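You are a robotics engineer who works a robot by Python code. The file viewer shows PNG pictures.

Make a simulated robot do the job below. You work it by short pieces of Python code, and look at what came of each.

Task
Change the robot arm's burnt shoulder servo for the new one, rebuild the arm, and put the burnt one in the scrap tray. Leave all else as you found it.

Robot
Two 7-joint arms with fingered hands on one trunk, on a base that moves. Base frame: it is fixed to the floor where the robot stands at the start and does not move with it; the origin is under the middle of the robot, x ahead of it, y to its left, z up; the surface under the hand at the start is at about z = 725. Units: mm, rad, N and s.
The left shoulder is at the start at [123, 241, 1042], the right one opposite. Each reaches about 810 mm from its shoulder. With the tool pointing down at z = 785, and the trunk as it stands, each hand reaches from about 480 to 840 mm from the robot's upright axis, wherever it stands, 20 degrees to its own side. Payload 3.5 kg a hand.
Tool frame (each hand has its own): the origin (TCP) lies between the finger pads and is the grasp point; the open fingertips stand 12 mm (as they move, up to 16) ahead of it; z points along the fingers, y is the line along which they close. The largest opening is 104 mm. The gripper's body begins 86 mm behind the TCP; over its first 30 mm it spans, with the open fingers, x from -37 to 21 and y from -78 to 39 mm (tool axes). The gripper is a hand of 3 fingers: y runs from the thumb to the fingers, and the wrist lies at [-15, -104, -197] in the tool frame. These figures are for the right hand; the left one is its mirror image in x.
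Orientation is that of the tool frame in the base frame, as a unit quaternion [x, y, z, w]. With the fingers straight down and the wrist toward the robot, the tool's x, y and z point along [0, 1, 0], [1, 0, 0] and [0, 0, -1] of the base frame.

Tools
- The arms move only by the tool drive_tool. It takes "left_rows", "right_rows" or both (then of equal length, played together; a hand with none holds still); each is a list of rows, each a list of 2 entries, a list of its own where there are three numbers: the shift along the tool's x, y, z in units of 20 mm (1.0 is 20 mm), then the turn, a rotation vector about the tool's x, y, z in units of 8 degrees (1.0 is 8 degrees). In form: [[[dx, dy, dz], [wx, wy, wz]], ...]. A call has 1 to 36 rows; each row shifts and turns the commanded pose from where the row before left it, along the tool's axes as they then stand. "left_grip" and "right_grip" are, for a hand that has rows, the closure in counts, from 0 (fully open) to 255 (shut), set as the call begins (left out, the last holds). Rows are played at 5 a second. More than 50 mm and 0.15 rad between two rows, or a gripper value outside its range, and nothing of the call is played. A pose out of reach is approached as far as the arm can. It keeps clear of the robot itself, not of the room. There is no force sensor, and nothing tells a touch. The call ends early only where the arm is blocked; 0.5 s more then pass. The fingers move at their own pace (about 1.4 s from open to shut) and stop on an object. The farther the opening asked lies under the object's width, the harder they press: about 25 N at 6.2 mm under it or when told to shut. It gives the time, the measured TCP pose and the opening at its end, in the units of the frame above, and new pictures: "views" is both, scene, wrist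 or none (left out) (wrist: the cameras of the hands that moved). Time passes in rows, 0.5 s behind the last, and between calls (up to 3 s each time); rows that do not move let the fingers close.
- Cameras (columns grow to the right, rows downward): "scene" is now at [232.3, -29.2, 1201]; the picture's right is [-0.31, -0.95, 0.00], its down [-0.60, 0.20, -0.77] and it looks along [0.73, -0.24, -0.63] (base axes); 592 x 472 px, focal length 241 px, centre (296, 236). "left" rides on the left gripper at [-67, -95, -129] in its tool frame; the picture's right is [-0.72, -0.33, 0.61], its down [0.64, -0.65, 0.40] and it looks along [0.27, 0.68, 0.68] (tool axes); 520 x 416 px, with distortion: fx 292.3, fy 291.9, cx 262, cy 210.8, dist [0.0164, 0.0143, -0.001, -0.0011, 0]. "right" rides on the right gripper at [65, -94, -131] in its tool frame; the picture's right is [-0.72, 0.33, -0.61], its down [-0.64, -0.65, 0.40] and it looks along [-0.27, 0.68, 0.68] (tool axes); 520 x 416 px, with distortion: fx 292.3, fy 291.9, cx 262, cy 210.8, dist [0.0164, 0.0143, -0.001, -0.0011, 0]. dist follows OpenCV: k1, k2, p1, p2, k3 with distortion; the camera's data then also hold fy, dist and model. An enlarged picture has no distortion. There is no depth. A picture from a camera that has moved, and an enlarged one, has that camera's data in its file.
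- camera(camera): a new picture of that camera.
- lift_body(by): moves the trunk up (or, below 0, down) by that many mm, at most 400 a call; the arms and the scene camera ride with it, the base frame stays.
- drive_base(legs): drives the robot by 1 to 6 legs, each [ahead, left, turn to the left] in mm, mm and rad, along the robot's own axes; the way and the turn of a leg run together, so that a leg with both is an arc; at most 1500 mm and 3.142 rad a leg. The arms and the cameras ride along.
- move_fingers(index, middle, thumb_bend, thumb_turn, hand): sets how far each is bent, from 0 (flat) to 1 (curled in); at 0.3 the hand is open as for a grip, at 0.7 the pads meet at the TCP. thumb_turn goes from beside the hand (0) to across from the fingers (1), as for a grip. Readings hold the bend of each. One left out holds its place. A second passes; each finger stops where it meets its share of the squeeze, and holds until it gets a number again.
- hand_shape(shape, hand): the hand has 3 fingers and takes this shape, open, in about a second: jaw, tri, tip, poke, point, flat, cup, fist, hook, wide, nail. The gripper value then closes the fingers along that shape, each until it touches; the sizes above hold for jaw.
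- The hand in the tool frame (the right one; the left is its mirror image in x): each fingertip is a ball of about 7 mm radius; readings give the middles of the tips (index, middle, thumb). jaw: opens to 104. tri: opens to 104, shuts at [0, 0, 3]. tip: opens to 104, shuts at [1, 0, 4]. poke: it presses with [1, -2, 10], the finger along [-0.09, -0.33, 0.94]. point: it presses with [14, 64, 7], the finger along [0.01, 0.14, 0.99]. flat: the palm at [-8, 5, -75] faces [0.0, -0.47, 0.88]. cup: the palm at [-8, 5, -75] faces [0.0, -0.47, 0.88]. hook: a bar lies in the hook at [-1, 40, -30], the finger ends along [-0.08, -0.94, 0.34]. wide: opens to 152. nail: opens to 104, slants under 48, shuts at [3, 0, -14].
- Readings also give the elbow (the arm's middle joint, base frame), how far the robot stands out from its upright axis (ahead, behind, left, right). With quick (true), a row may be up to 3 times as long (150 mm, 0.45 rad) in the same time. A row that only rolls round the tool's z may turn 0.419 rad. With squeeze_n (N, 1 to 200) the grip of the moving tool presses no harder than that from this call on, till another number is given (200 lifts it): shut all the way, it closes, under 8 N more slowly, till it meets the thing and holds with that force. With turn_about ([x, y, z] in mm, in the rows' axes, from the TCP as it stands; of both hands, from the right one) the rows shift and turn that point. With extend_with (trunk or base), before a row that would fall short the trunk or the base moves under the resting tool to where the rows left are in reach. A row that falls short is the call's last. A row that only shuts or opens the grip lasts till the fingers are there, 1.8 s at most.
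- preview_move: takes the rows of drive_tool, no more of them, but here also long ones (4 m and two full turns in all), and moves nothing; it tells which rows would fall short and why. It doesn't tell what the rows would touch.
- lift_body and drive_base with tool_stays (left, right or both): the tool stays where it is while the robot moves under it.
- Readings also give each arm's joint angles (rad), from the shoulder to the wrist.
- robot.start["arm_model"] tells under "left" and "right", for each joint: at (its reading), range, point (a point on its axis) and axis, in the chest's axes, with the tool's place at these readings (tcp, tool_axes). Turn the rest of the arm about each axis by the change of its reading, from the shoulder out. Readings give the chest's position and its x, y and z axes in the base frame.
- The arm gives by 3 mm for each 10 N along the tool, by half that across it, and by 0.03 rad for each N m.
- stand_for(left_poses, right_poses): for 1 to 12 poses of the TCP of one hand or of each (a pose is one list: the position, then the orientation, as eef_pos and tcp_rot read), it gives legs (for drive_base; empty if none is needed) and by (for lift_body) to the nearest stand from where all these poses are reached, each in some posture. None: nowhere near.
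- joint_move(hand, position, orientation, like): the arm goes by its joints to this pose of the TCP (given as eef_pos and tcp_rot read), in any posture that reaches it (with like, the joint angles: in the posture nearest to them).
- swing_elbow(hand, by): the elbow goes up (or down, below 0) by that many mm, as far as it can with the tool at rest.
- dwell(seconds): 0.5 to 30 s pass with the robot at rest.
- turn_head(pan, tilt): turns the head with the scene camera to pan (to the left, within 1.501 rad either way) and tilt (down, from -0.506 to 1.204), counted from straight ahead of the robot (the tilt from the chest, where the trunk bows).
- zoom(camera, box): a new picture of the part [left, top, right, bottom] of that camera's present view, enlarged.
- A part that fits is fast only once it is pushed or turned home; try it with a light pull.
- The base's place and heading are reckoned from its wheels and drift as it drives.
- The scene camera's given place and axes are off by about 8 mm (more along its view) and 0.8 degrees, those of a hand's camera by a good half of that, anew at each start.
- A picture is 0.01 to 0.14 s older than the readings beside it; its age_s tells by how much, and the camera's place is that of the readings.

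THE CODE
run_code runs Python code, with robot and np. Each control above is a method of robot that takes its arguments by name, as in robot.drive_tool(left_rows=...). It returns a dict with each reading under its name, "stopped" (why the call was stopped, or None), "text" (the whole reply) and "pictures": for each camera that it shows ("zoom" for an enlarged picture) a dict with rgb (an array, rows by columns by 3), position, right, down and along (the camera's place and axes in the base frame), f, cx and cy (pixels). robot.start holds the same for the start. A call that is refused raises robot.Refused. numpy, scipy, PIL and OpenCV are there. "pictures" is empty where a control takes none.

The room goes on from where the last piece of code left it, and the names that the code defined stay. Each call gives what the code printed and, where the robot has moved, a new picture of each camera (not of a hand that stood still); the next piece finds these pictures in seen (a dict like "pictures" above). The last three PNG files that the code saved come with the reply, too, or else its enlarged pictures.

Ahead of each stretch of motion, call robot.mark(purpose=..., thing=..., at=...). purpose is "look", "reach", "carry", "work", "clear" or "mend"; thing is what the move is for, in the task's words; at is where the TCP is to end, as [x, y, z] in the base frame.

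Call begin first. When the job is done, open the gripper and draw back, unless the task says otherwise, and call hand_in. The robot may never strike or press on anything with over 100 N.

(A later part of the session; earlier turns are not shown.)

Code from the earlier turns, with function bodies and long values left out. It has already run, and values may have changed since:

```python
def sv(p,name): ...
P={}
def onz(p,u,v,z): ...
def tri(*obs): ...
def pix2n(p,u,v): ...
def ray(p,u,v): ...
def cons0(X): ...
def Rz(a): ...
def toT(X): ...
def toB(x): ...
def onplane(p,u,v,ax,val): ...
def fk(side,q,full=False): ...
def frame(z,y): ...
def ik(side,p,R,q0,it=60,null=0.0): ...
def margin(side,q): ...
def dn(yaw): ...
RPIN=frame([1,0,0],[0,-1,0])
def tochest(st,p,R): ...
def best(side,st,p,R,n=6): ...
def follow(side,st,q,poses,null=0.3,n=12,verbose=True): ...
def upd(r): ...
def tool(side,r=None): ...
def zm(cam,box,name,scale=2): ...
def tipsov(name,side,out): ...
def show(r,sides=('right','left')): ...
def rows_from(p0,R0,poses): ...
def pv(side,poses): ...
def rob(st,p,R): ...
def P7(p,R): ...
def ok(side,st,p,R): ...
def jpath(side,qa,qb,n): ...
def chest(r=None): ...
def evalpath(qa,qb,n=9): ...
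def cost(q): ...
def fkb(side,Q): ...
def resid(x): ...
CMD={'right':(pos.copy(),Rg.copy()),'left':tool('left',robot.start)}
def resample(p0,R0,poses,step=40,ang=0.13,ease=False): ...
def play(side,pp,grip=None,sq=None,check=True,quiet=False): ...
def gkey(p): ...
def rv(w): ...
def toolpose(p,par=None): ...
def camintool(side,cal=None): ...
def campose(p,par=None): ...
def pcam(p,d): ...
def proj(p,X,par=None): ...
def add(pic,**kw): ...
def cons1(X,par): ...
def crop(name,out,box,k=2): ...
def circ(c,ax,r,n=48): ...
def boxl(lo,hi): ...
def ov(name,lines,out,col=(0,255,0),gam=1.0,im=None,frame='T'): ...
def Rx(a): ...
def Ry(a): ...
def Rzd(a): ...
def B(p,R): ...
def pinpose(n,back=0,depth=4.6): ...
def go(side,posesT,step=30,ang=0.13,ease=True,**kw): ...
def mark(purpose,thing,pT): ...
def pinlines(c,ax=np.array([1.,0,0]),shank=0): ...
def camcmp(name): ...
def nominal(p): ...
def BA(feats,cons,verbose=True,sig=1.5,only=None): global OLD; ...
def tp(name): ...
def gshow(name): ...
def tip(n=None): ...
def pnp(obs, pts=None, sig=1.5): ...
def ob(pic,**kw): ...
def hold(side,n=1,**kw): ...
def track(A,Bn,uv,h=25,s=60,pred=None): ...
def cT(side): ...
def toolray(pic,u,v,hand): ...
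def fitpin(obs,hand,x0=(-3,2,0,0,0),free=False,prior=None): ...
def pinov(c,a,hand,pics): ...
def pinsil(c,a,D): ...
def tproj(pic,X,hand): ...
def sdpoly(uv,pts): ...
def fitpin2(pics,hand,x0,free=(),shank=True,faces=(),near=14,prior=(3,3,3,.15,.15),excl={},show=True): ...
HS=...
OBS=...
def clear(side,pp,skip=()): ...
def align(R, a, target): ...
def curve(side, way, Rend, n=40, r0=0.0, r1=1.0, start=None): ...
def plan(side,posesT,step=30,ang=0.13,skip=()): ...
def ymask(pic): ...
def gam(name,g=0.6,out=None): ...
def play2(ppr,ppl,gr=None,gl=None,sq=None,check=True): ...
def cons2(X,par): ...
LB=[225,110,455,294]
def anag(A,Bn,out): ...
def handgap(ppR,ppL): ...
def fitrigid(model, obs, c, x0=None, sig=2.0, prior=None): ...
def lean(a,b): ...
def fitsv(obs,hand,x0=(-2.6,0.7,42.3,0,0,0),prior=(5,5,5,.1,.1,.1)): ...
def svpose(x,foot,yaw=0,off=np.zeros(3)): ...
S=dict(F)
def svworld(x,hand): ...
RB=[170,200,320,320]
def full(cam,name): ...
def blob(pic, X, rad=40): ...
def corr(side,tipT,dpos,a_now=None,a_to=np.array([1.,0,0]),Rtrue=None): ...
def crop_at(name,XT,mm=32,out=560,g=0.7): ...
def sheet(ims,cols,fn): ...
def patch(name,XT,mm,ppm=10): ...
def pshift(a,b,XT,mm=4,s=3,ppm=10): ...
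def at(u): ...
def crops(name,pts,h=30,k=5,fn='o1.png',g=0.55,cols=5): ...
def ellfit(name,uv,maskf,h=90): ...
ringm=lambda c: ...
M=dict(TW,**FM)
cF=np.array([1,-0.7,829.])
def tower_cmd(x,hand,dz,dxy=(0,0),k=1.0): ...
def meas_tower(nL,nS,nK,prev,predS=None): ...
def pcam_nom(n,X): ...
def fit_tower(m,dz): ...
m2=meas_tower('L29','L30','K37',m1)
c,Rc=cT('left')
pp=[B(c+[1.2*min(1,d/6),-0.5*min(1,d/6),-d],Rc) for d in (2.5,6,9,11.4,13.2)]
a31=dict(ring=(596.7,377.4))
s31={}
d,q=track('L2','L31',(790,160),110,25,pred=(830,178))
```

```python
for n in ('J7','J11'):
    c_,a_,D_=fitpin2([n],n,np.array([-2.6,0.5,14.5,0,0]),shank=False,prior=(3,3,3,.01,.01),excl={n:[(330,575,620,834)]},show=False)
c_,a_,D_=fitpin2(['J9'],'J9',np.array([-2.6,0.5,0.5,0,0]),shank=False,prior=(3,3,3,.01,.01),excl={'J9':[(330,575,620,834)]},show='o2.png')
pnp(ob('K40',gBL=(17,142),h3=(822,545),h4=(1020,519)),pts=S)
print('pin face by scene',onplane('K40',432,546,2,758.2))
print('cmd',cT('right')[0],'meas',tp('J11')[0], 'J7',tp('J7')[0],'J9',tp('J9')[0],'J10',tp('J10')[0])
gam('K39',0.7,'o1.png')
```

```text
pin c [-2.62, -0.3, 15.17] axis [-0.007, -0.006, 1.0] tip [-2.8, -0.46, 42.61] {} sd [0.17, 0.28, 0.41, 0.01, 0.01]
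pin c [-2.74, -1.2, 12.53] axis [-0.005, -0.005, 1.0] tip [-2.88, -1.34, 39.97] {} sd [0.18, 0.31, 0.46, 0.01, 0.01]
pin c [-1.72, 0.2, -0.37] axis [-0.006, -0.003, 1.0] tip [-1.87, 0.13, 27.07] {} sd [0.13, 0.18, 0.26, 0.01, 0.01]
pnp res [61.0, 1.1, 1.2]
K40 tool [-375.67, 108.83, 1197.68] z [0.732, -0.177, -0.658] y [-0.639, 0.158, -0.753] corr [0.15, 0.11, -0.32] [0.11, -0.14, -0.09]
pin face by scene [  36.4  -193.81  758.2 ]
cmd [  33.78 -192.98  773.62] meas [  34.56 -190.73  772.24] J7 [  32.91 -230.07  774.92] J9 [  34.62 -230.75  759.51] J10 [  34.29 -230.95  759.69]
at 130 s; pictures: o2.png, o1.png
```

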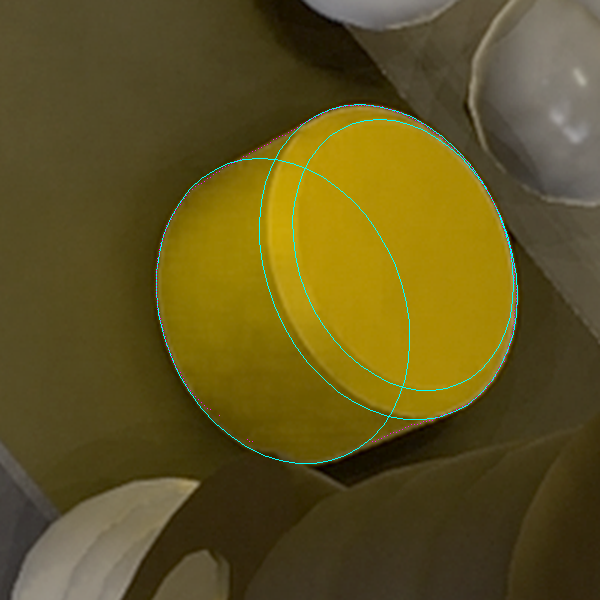

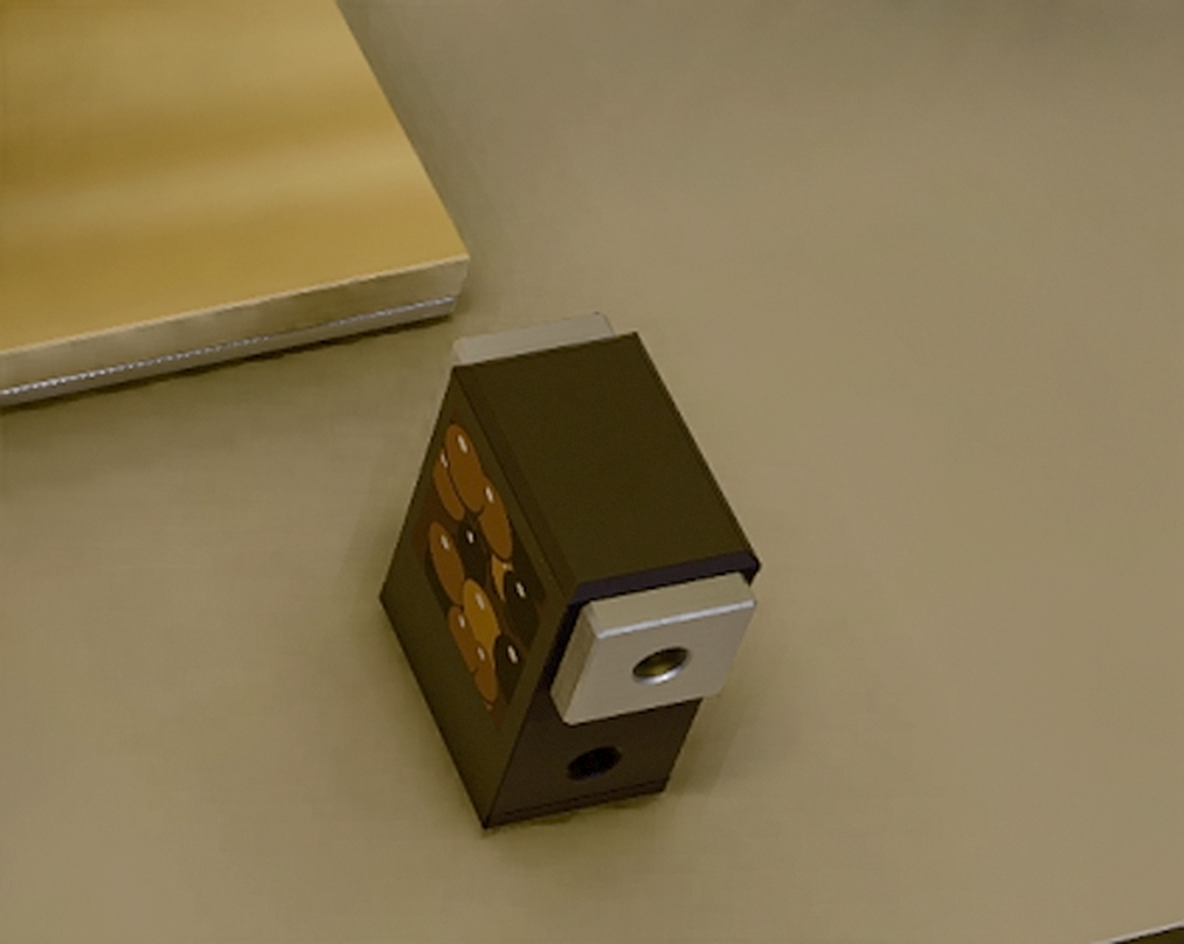

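```python
pnp(ob('K40',h3=(822,545),h4=(1020,519))+ob('K39',boardFR=(468,258)),pts=S)
b=[onplane('K39',*uv,2,726.5) for uv in ((485,828),(667,790),(381,598))]; t=[onplane('K39',*uv,2,778.5) for uv in ((574,590),(757,558),(453,368),(637,333))]
print(np.round(b,1),np.round(t,1)); SVc=(np.mean(t,0)+(b[1]+b[2])/2)/2; print('centre',SVc,'yaw',np.degrees(np.arctan2(*(b[2]-b[0])[[1,0]])),np.degrees(np.arctan2(*(t[2]-t[0]+t[3]-t[1])[[1,0]])))
OBS['tower']=([-36,-16,800],[24,31,1095]); OBS['jaws']=([-25,-103,1030],[25,0,1075])
cl,Rl=cT('left'); cr,Rr=cT('right')
gR=cr+Rr@np.array([-0.4,-0.7,12.6]); print('gR',gR)
for pitch in (45,60,75):
    RS=Ry(pitch)@RPIN
    gS=np.array([SVc[0]-3.5,SVc[1],764.])
    backL=(cl+[-62,0,1],Rl)
    wy=curve('left',[[-112,-35,890],gS-RS[:,2]*62+[0,8,0],gS-RS[:,2]*32],RS,n=30,r0=0.05,r1=0.9,start=backL)
    pL=resample(*CMD['left'],[B(*x) for x in [backL]+wy+[(gS,RS)]],step=30,ang=0.13,ease=True)
    print(pitch,RS[:,2].round(2),len(pL)); clear('left',pL[2:]); handgap([B(gR,Rr)],pL)
    print(robot.preview_move(left_rows=rows_from(*CMD['left'],pL))['text'])
```

```text
pnp res [1.0, 1.0, 1.4]
K40 tool [-375.45, 108.32, 1197.81] z [0.73, -0.176, -0.66] y [-0.641, 0.155, -0.751] corr [0.36, -0.4, -0.19] [0.02, 0.01, 0.06]
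[[-157.1  -92.2  726.5]
 [-157.7 -116.3  726.5]
 [-125.6  -92.8  726.5]] [[-156.2  -93.   778.5]
 [-157.2 -115.4  778.5]
 [-126.1  -92.2  778.5]
 [-126.6 -116.   778.5]]
centre [-141.58 -104.35  752.5 ] yaw -1.073895690188674 0.18912522624649408
gR [  33.63 -193.61  761.01]
45 [ 0.71  0.   -0.71] 13
clear {'tower': (3, 0, 0), 'board': (37, 10, 0), 'servo': (-18, 9, 0), 'table': (16, 10, 0)}
gap [52, 51, 57, 48, 43, 31, 8, -13, -27, -45, -45, -34, -34]
every row is in reach
left fingertips at the last pose, as now bent (base frame): [[606.0, -41.0, 757.0], [616.0, -46.0, 768.0], [625.0, -7.0, 761.0]]
60 [ 0.5   0.   -0.87] 14
clear {'tower': (5, 0, 0), 'board': (38, 11, 0), 'servo': (-18, 10, 0), 'table': (16, 11, 0)}
gap [52, 51, 57, 48, 44, 39, 17, -6, -23, -28, -33, -34, -31, -29]
every row is in reach
left fingertips at the last pose, as now bent (base frame): [[605.0, -41.0, 758.0], [616.0, -46.0, 765.0], [624.0, -7.0, 761.0]]
75 [ 0.26  0.   -0.97] 16
clear {'tower': (4, 0, 0), 'board': (39, 13, 0), 'servo': (-18, 12, 0), 'table': (15, 13, 0)}
gap [52, 51, 57, 50, 46, 42, 35, 18, 3, -8, -20, -37, -36, -28, -40, -38]
every row is in reach
left fingertips at the last pose, as now bent (base frame): [[603.0, -40.0, 758.0], [616.0, -46.0, 762.0], [624.0, -7.0, 761.0]]
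at 130 s; pictures: scene
```

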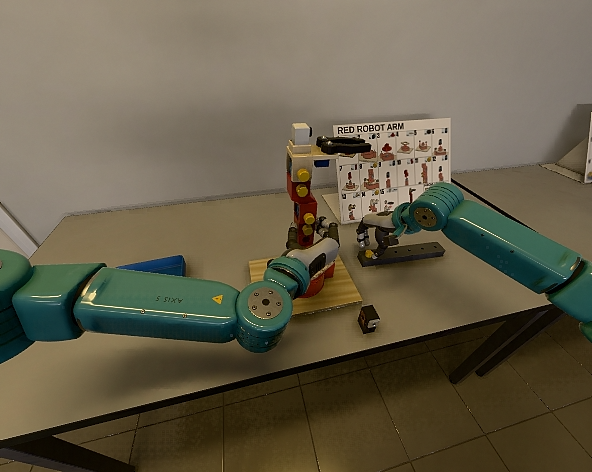

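```python
print(HS)
def arm_sph(side,p,R,elbowT):
    H=HS*[1 if side=='right' else -1,1,1,1]; X=H[:,:3]@R.T+p; w=np.array([-15 if side=='right' else 15,-104,-197])@R.T+p; e=toB(elbowT)
    fa=np.array([w+(e-w)*s for s in np.linspace(0,1,9)])
    return np.vstack([X,fa]),np.r_[H[:,3],[52]*9]
def gap2(ppR,ppL,eR,eL):
    n=max(len(ppR),len(ppL)); m=[]
    for i in range(n):
        A,ra=arm_sph('right',*ppR[min(i,len(ppR)-1)],eR); Bq,rb=arm_sph('left',*ppL[min(i,len(ppL)-1)],eL)
        m.append(round(float((np.linalg.norm(A[:,None]-Bq[None],axis=2)-ra[:,None]-rb[None]).min())))
    print('gap',m); return min(m)
for pitch in (35,45,60):
    RS=Ry(pitch)@RPIN
    gS=np.array([SVc[0]-3.5,SVc[1],764.])
    backL=(cl+[-62,0,1],Rl)
    wy=curve('left',[[-112,-35,885],gS-RS[:,2]*62+[0,8,6],gS-RS[:,2]*32],RS,n=30,r0=0.05,r1=0.9,start=backL)
    pL=resample(*CMD['left'],[B(*x) for x in [backL]+wy+[(gS,RS)]],step=30,ang=0.13,ease=True)
    print(pitch,len(pL)); gap2([B(gR,Rr)],pL,[-332,-333,935],[-250,350,950]); clear('left',pL[3:])
    r=robot.preview_move(left_rows=rows_from(*CMD['left'],pL)); print(r['text'], [k for k in r.keys()])
```

```text
[[   0.     0.     5.    18. ]
 [   0.   -25.   -20.    12. ]
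 [   0.   -30.   -50.    22. ]
 [  -2.5   35.   -20.    22. ]
 [  -2.5   40.   -50.    24. ]
 [  -5.     0.   -85.    35. ]
 [  -8.   -25.  -105.    40. ]
 [ -15.   -55.  -135.    46. ]
 [ -15.   -80.  -166.    45. ]
 [ -15.  -104.  -197.    55. ]
 [  65.   -97.  -138.    28. ]
 [  50.  -125.  -165.    18. ]]
35 13
gap [52, 51, 57, 47, 43, 47, 58, 75, 93, 104, 96, 93, 93]
clear {'tower': (28, 0, 0), 'board': (37, 9, 0), 'servo': (-18, 8, 0), 'table': (17, 9, 0)}
every row is in reach
left fingertips at the last pose, as now bent (base frame): [[607.0, -42.0, 757.0], [615.0, -46.0, 769.0], [625.0, -7.0, 762.0]] ['stopped', 'text', 'every row is in reach', 'left fingertips at the last pose, as now bent (base frame)', 'pictures']
45 13
gap [52, 51, 57, 48, 43, 45, 54, 69, 84, 91, 87, 86, 83]
clear {'tower': (27, 0, 0), 'board': (37, 9, 0), 'servo': (-18, 8, 0), 'table': (16, 9, 0)}
every row is in reach
left fingertips at the last pose, as now bent (base frame): [[606.0, -41.0, 757.0], [616.0, -46.0, 768.0], [625.0, -7.0, 761.0]] ['stopped', 'text', 'every row is in reach', 'left fingertips at the last pose, as now bent (base frame)', 'pictures']
60 14
gap [52, 51, 57, 48, 44, 42, 44, 51, 60, 68, 71, 67, 63, 62]
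clear {'tower': (26, 0, 0), 'board': (38, 10, 0), 'servo': (-18, 9, 0), 'table': (16, 10, 0)}
every row is in reach
left fingertips at the last pose, as now bent (base frame): [[605.0, -41.0, 758.0], [616.0, -46.0, 765.0], [624.0, -7.0, 761.0]] ['stopped', 'text', 'every row is in reach', 'left fingertips at the last pose, as now bent (base frame)', 'pictures']
at 130 s; pictures: scene
```

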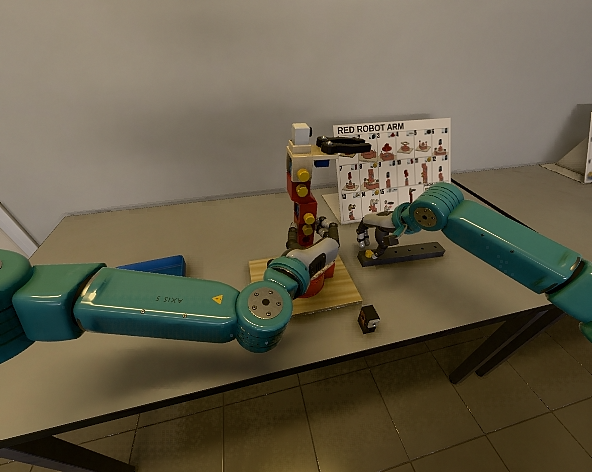

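```python
RS=Ry(55)@RPIN; gS=np.array([SVc[0]-3.5-1,SVc[1]-1.5,764.5])
backL=(cl+[-62,0,1.5],Rl)
mark('clear','upper arm',backL[0])
pp=[CMD['left'],B(cl+[0,0,1],Rl)]+[B(cl+[-d,0,1.5],Rl) for d in (8,26,47,62)]
play('left',pp,grip=125)
zm('left',LB,'L34'); zm('scene',[230,110,390,294],'K41')
```

```text
t 132.3 stopped None base [295.7, 389.7, -0.515] chest [384.7, 339.0, 1047.7]
left T [-65.64  -3.   906.  ] z [0.999, -0.024, -0.043] y [-0.024, -1.0, 0.004] w 52.2 tips [[-6.4, 32.7, 4.3], [11.8, 33.7, 3.9], [0.3, -34.3, 3.2]] 
   q [1.691, 0.155, -1.827, 2.033, -0.29, -1.342, 0.199] elbow [-165.68  363.7   983.2 ]
   rows 6 meas-cmd (T axes) [-0.59, 1.35, -0.75] deg [0.31, 0.02, -0.24]
at 132 s; pictures: scene, left, L34.png, K41.png
```

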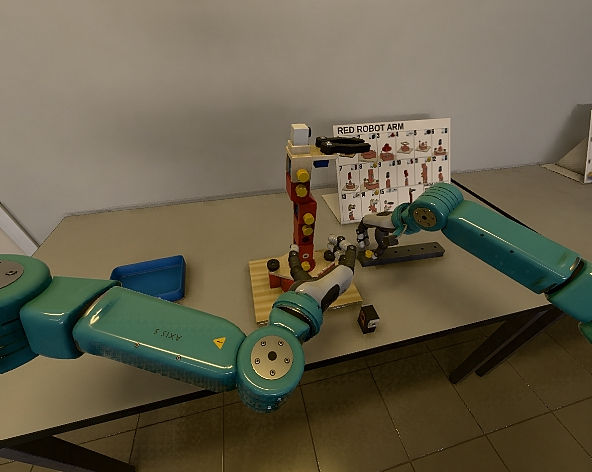

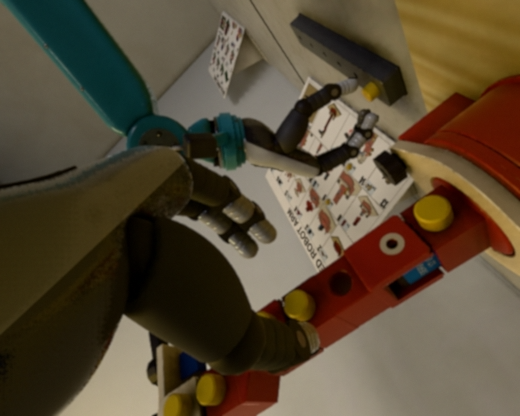

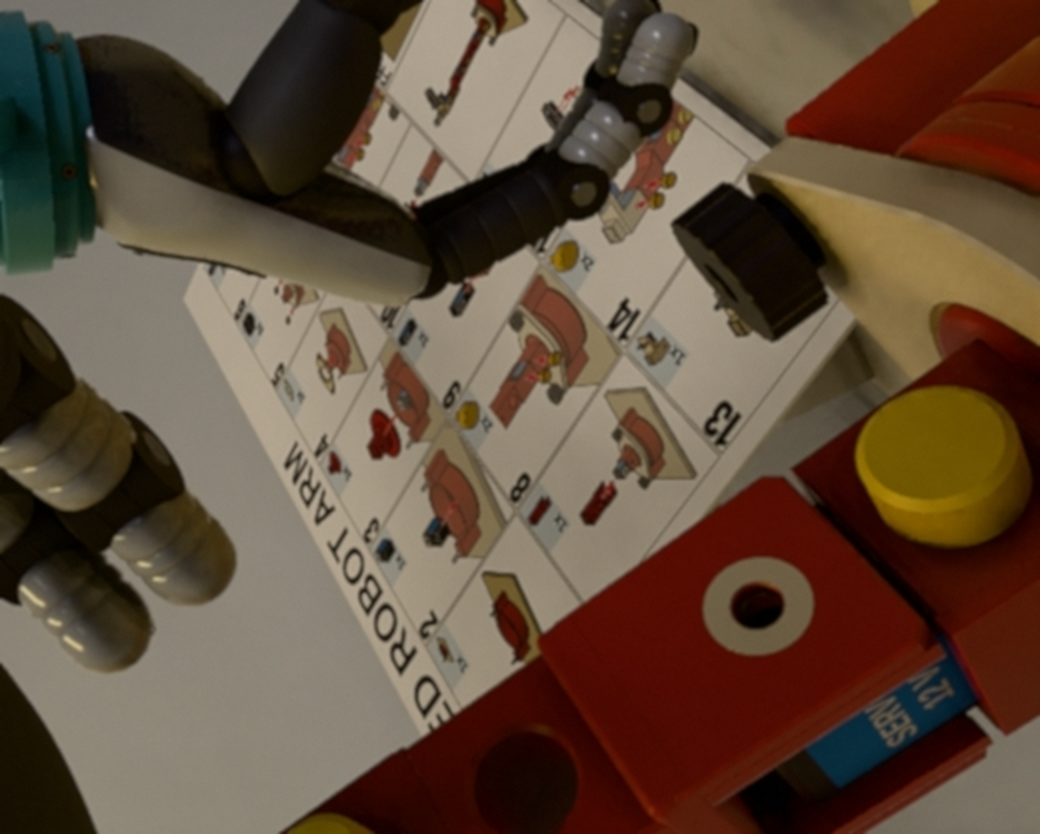

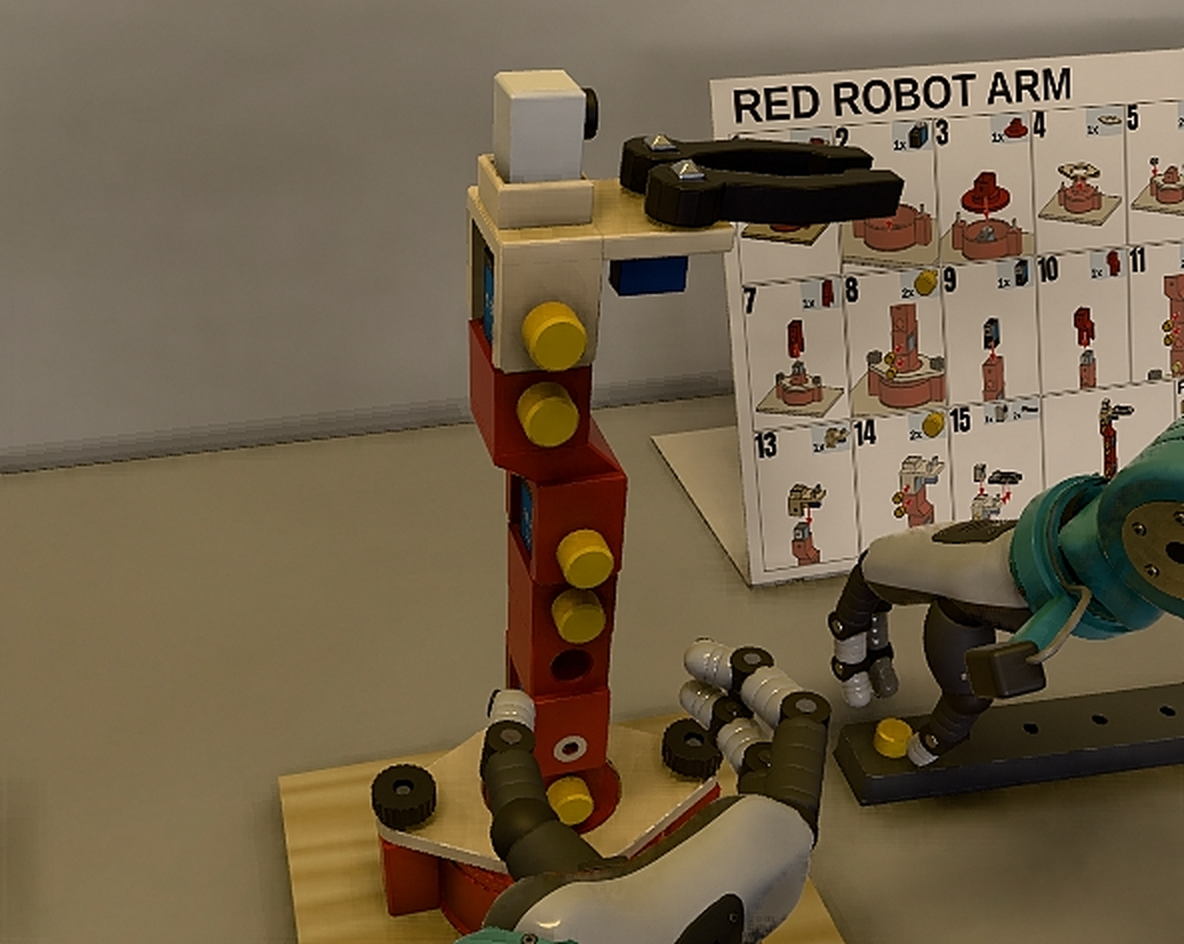

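```python
zm('scene',[95,235,205,323],'K42')
wy=curve('left',[[-115,-30,885],gS-RS[:,2]*66+[0,8,4],gS-RS[:,2]*32],RS,n=30,r0=0.05,r1=0.85)
pL=resample(*CMD['left'],[B(*x) for x in wy+[(gS,RS)]],step=24,ang=0.12,ease=True)
cr,Rr=cT('right')
pR=[CMD['right']]*(len(pL)-4)+[B(cr+(gR-cr)*s,Rr) for s in (0.2,0.55,0.85,1)]
print(len(pL)); clear('left',pL); gap2(pR,pL,[-332,-333,935],[-250,350,950])
for p_,R_ in pL: print(toT(p_).round(0),end=' ')
mark('reach','burnt servo (left hand) and upper pin (right hand)',gS)
r=play2(pR,pL)
zm('right',RB,'J12'); zm('left',[170,130,400,314],'L35')
```

```text
13
clear {'tower': (13, 0, 0), 'board': (39, 12, 0), 'servo': (-18, 11, 0), 'table': (16, 12, 0)}
gap [54, 50, 48, 49, 52, 58, 68, 77, 84, 85, 76, 71, 69]
[-72.  -7. 904.] [-86. -14. 899.] [-104.  -23.  891.] [-121.  -34.  882.] [-137.  -47.  872.] [-154.  -61.  862.] [-168.  -76.  850.] [-179.  -89.  837.] [-184.  -98.  823.] [-175. -104.  803.] [-160. -106.  785.] [-151. -106.  771.] [-146. -106.  764.] t 135.2 stopped None base [295.7, 389.7, -0.515] chest [384.9, 338.9, 1047.2]
right T [  35.4  -192.36  759.4 ] z [0.038, -0.009, -0.999] y [0.983, 0.178, 0.036] w 33.3 tips [[5.9, 22.9, 4.1], [-11.1, 22.7, 2.7], [-0.1, -23.7, 3.5]] 
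   q [1.292, 0.831, -1.0, 1.529, 0.956, -1.031, 0.353] elbow [-329.72 -329.91  934.6 ]
left T [-145.95 -104.39  763.5 ] z [0.573, 0.001, -0.819] y [-0.001, -1.0, -0.002] w 52.2 tips [[-6.4, 32.7, 4.3], [11.8, 33.7, 3.9], [0.3, -34.3, 3.2]] 
   q [1.445, -0.143, -1.564, 1.611, 0.45, -1.143, 0.171] elbow [-201.72  277.31  921.  ]
right meas-cmd [1.77, 1.25, -1.61] [-0.01, -0.07, 0.26]
left meas-cmd [0.13, 1.46, -1.0] [0.11, 0.01, -0.06]
at 135 s; pictures: scene, right, left, K42.png, J12.png, L35.png
```

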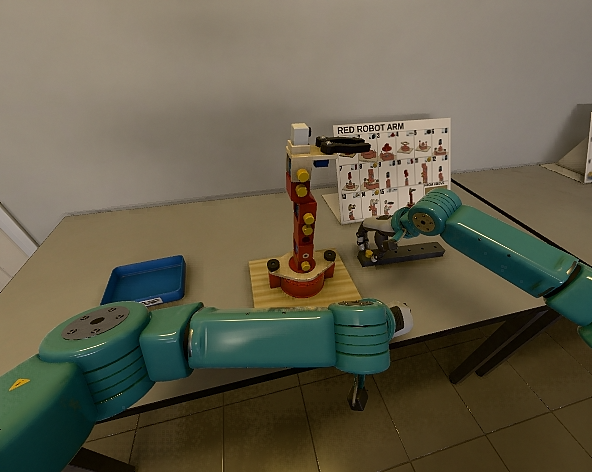

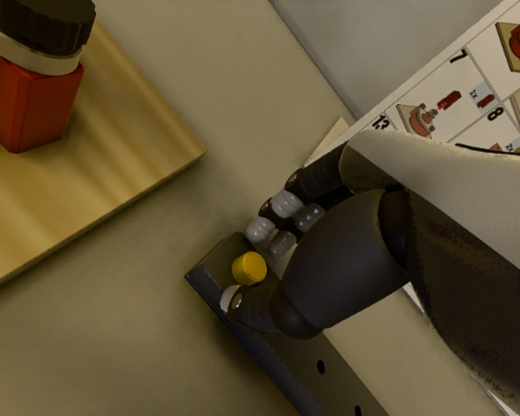

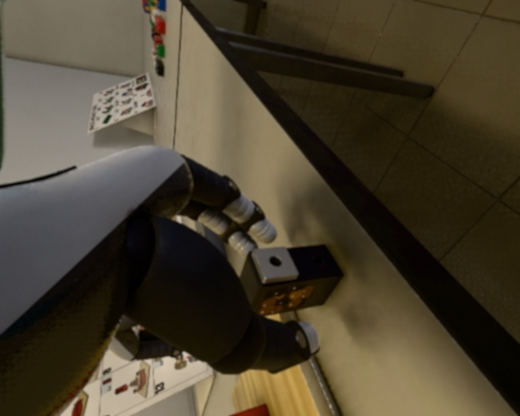

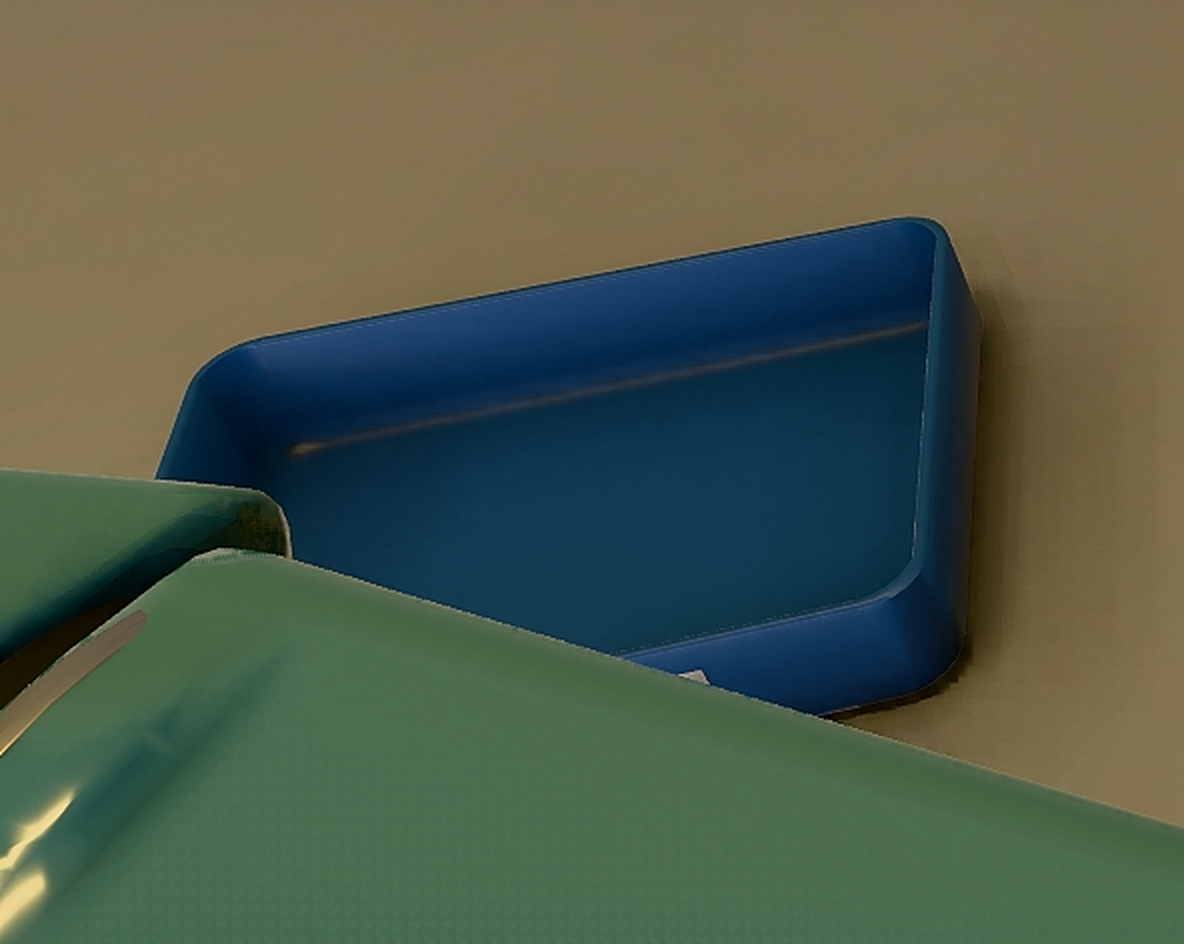

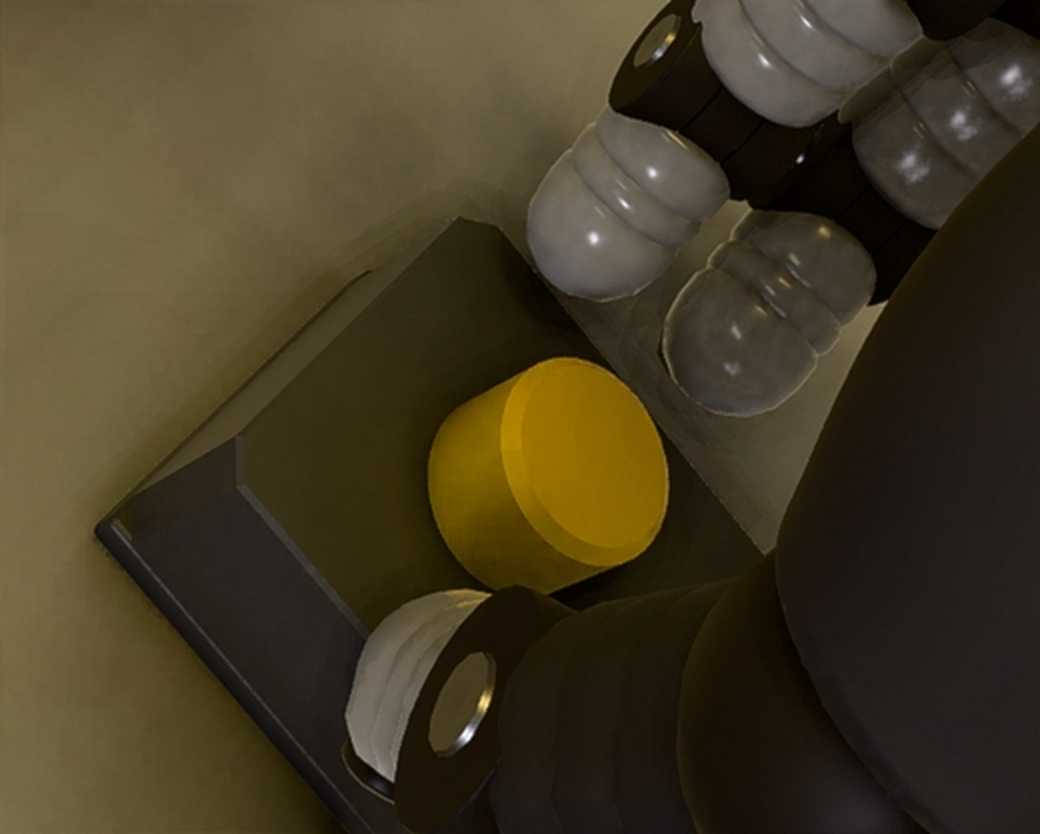

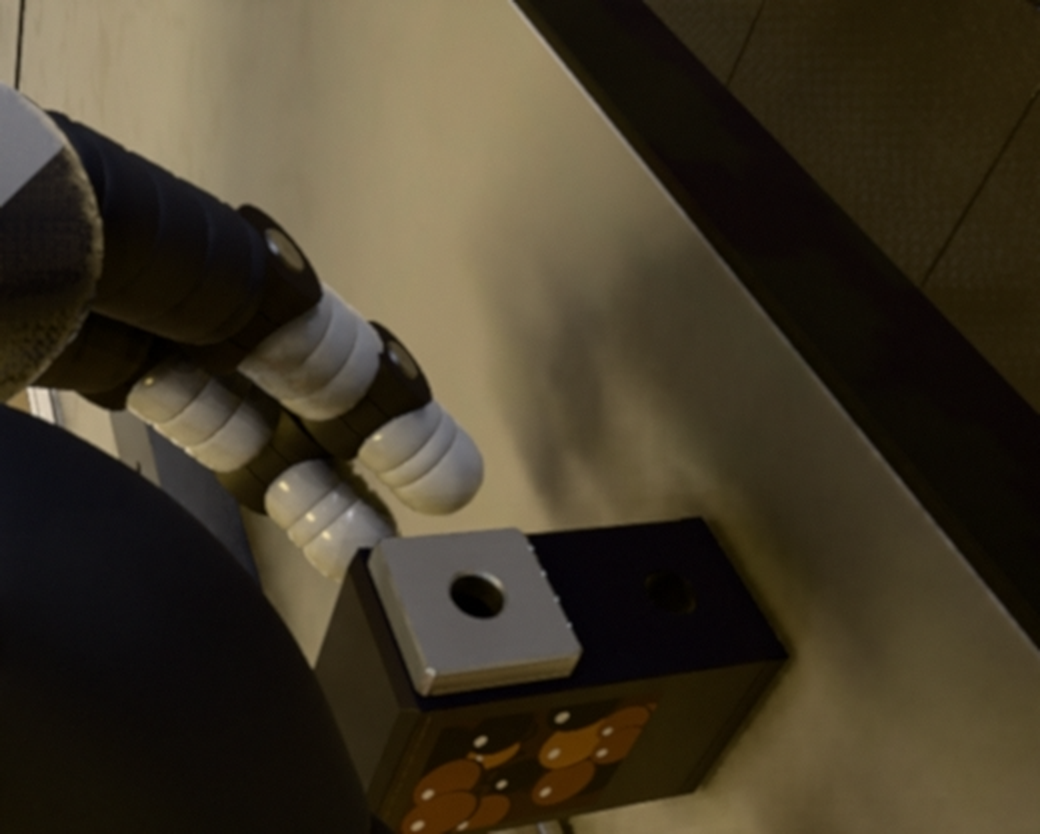

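```python
c_,a_,D_=fitpin2(['J12'],'J12',np.array([-2.6,0,0,0,0]),shank=False,prior=(3,3,3,.01,.01),excl={'J12':[(330,575,620,834)]},show=False)
print([onplane('L35',*uv,2,726.5).round(1) for uv in ((702,518),(788,657),(697,792))], tp('L35')[0])
zm('scene',[262,228,352,300],'K43'); zm('scene',[280,238,345,290],'K44'); zm('scene',[92,240,202,328],'K45')
```

```text
pin c [-0.68, -0.88, 0.77] axis [-0.003, -0.005, 1.0] tip [-0.76, -1.01, 28.22] {} sd [0.13, 0.18, 0.27, 0.01, 0.01]
[array([-159.1, -114.6,  726.5]), array([-158.5,  -91.3,  726.5]), array([-127.9,  -91.6,  726.5])] [-146.56 -103.28  762.29]
at 135 s; pictures: K43.png, K44.png, K45.png
```

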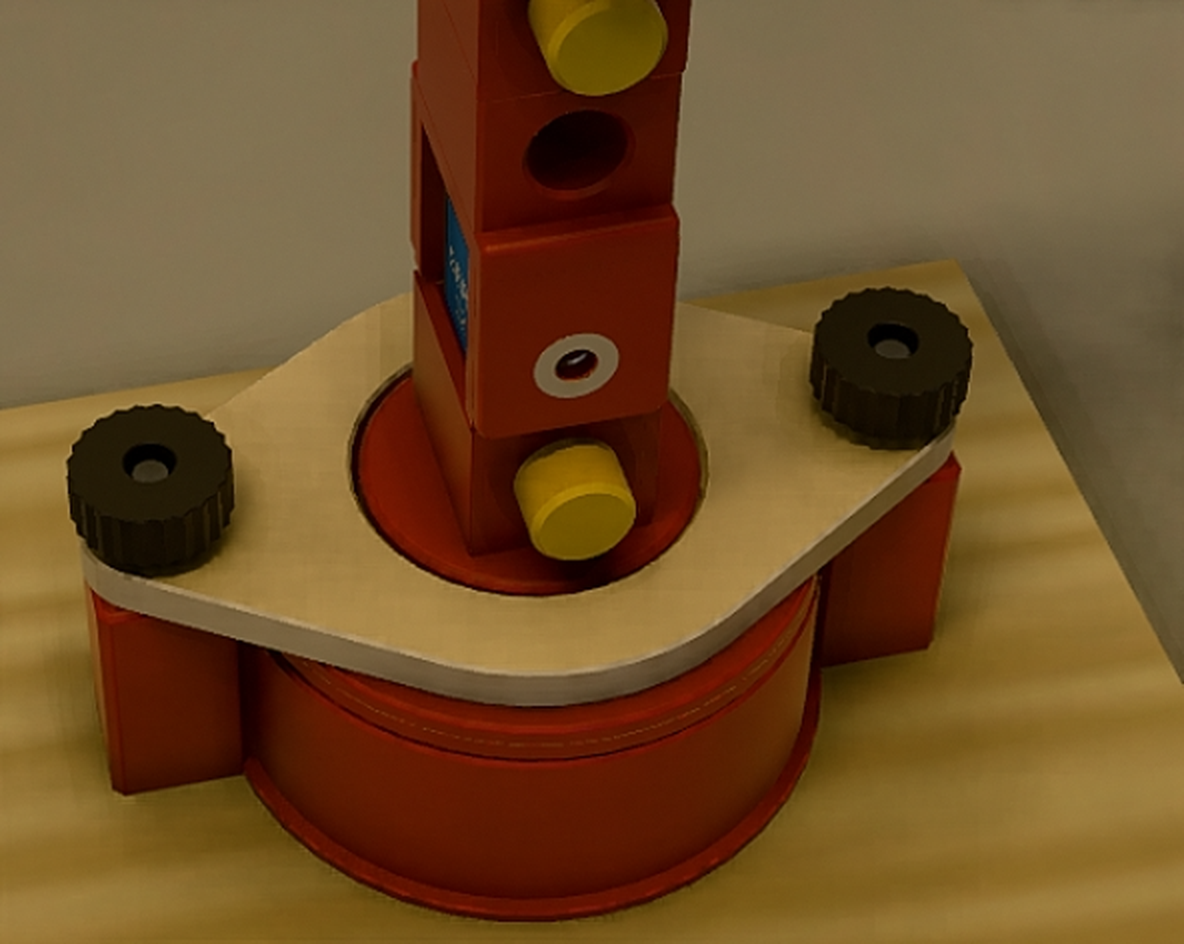

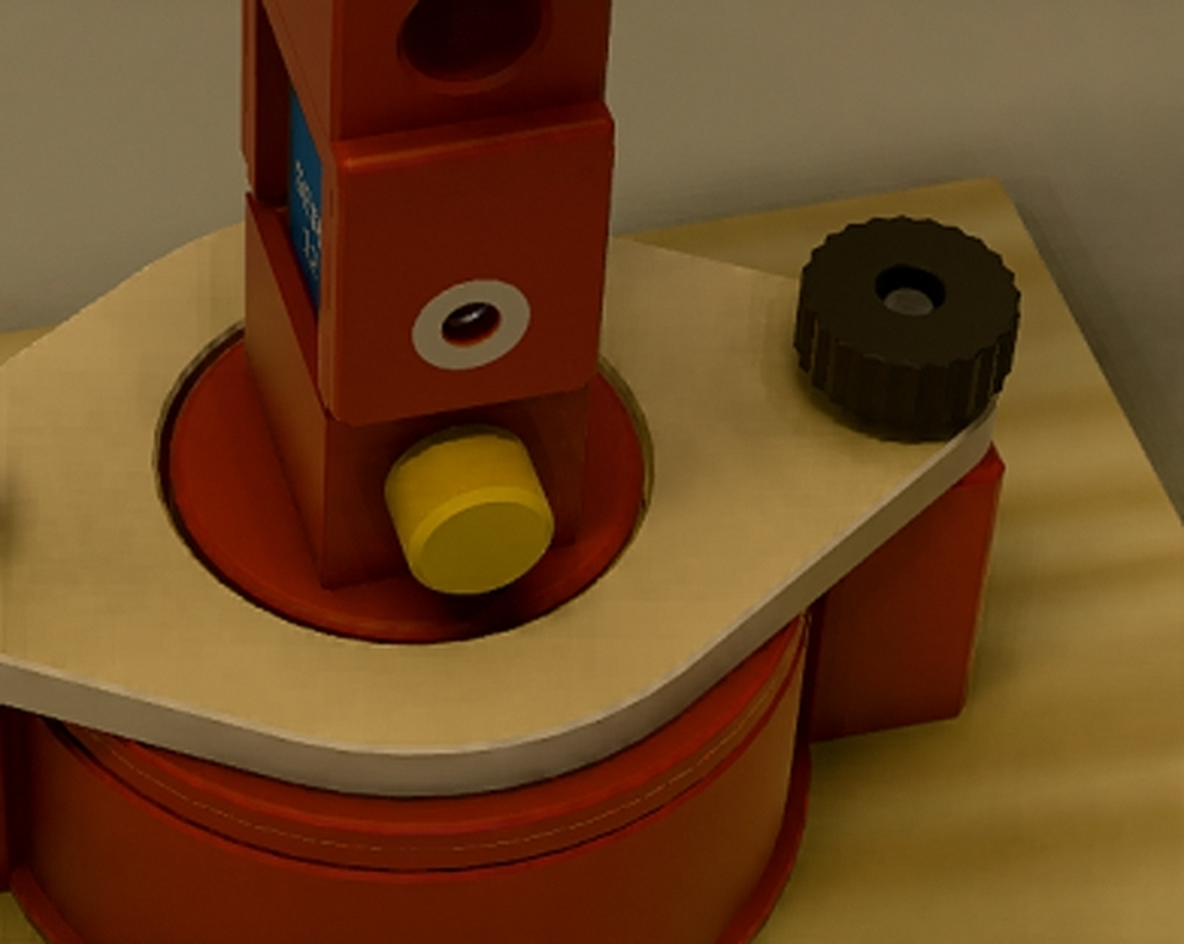

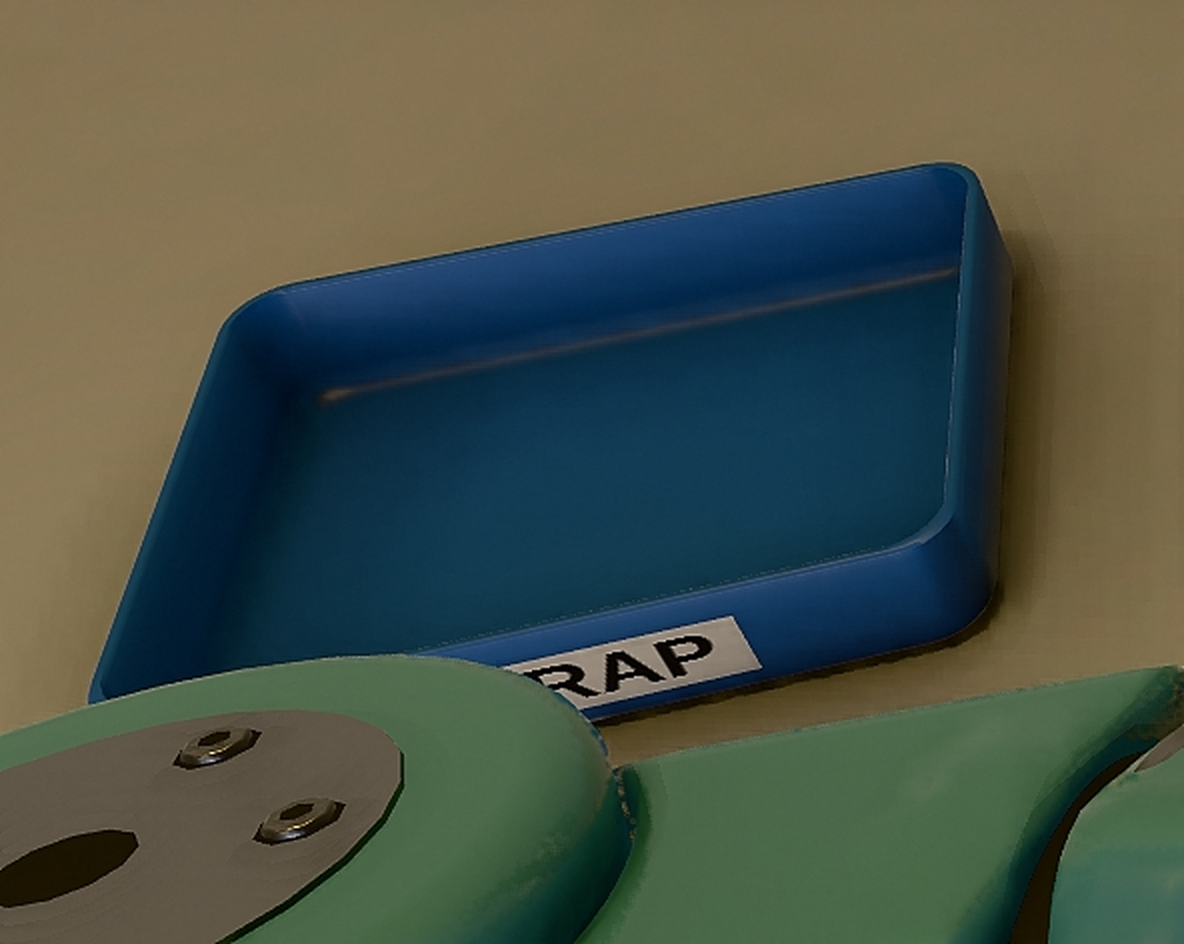

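```python
cr,Rr=cT('right'); gR2=cr+Rr@np.array([1.3,0,0.7])
mark('reach','upper pin (right hand) and burnt servo (left hand)',gR2)
r=play2([B(gR2,Rr)]*5,[CMD['left']]*5,gr=255,gl=255,sq=12)
zm('right',RB,'J13'); zm('left',[170,130,400,314],'L36')
c_,a_,D_=fitpin2(['J13'],'J13',np.array([-2.6,-1.3,0.7,0,0]),shank=False,prior=(2,2,2,.02,.02),show=False,near=8)
P['J10']['im'].save('o1.png')
```

```text
t 136.7 stopped None base [295.7, 389.7, -0.515] chest [384.7, 339.0, 1047.3]
right T [  35.17 -189.93  759.5 ] z [0.038, -0.009, -0.999] y [0.983, 0.178, 0.036] w 11.7 tips [[6.1, 10.6, 4.0], [-11.7, 12.2, 4.5], [-0.6, -15.2, 3.7]] 
   q [1.29, 0.827, -1.002, 1.534, 0.949, -1.033, 0.36] elbow [-330.98 -328.84  933.9 ]
left T [-145.51 -104.63  764.7 ] z [0.574, -0.003, -0.819] y [-0.004, -1.0, 0.001] w 14.4 tips [[-6.3, 14.3, 5.0], [10.5, 16.3, 4.6], [-0.1, -19.7, 4.1]] 
   q [1.445, -0.143, -1.564, 1.613, 0.45, -1.143, 0.171] elbow [-201.72  277.31  921.  ]
right meas-cmd [1.74, 2.4, -0.79] [-0.01, -0.07, 0.26]
left meas-cmd [0.57, 1.22, 0.2] [-0.07, -0.03, -0.24]
pin c [-2.38, -2.7, -0.07] axis [0.005, 0.007, 1.0] tip [-2.23, -2.5, 27.37] {} sd [0.24, 0.43, 0.63, 0.01, 0.02]
at 137 s; pictures: scene, right, left, J13.png, L36.png, o1.png
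```

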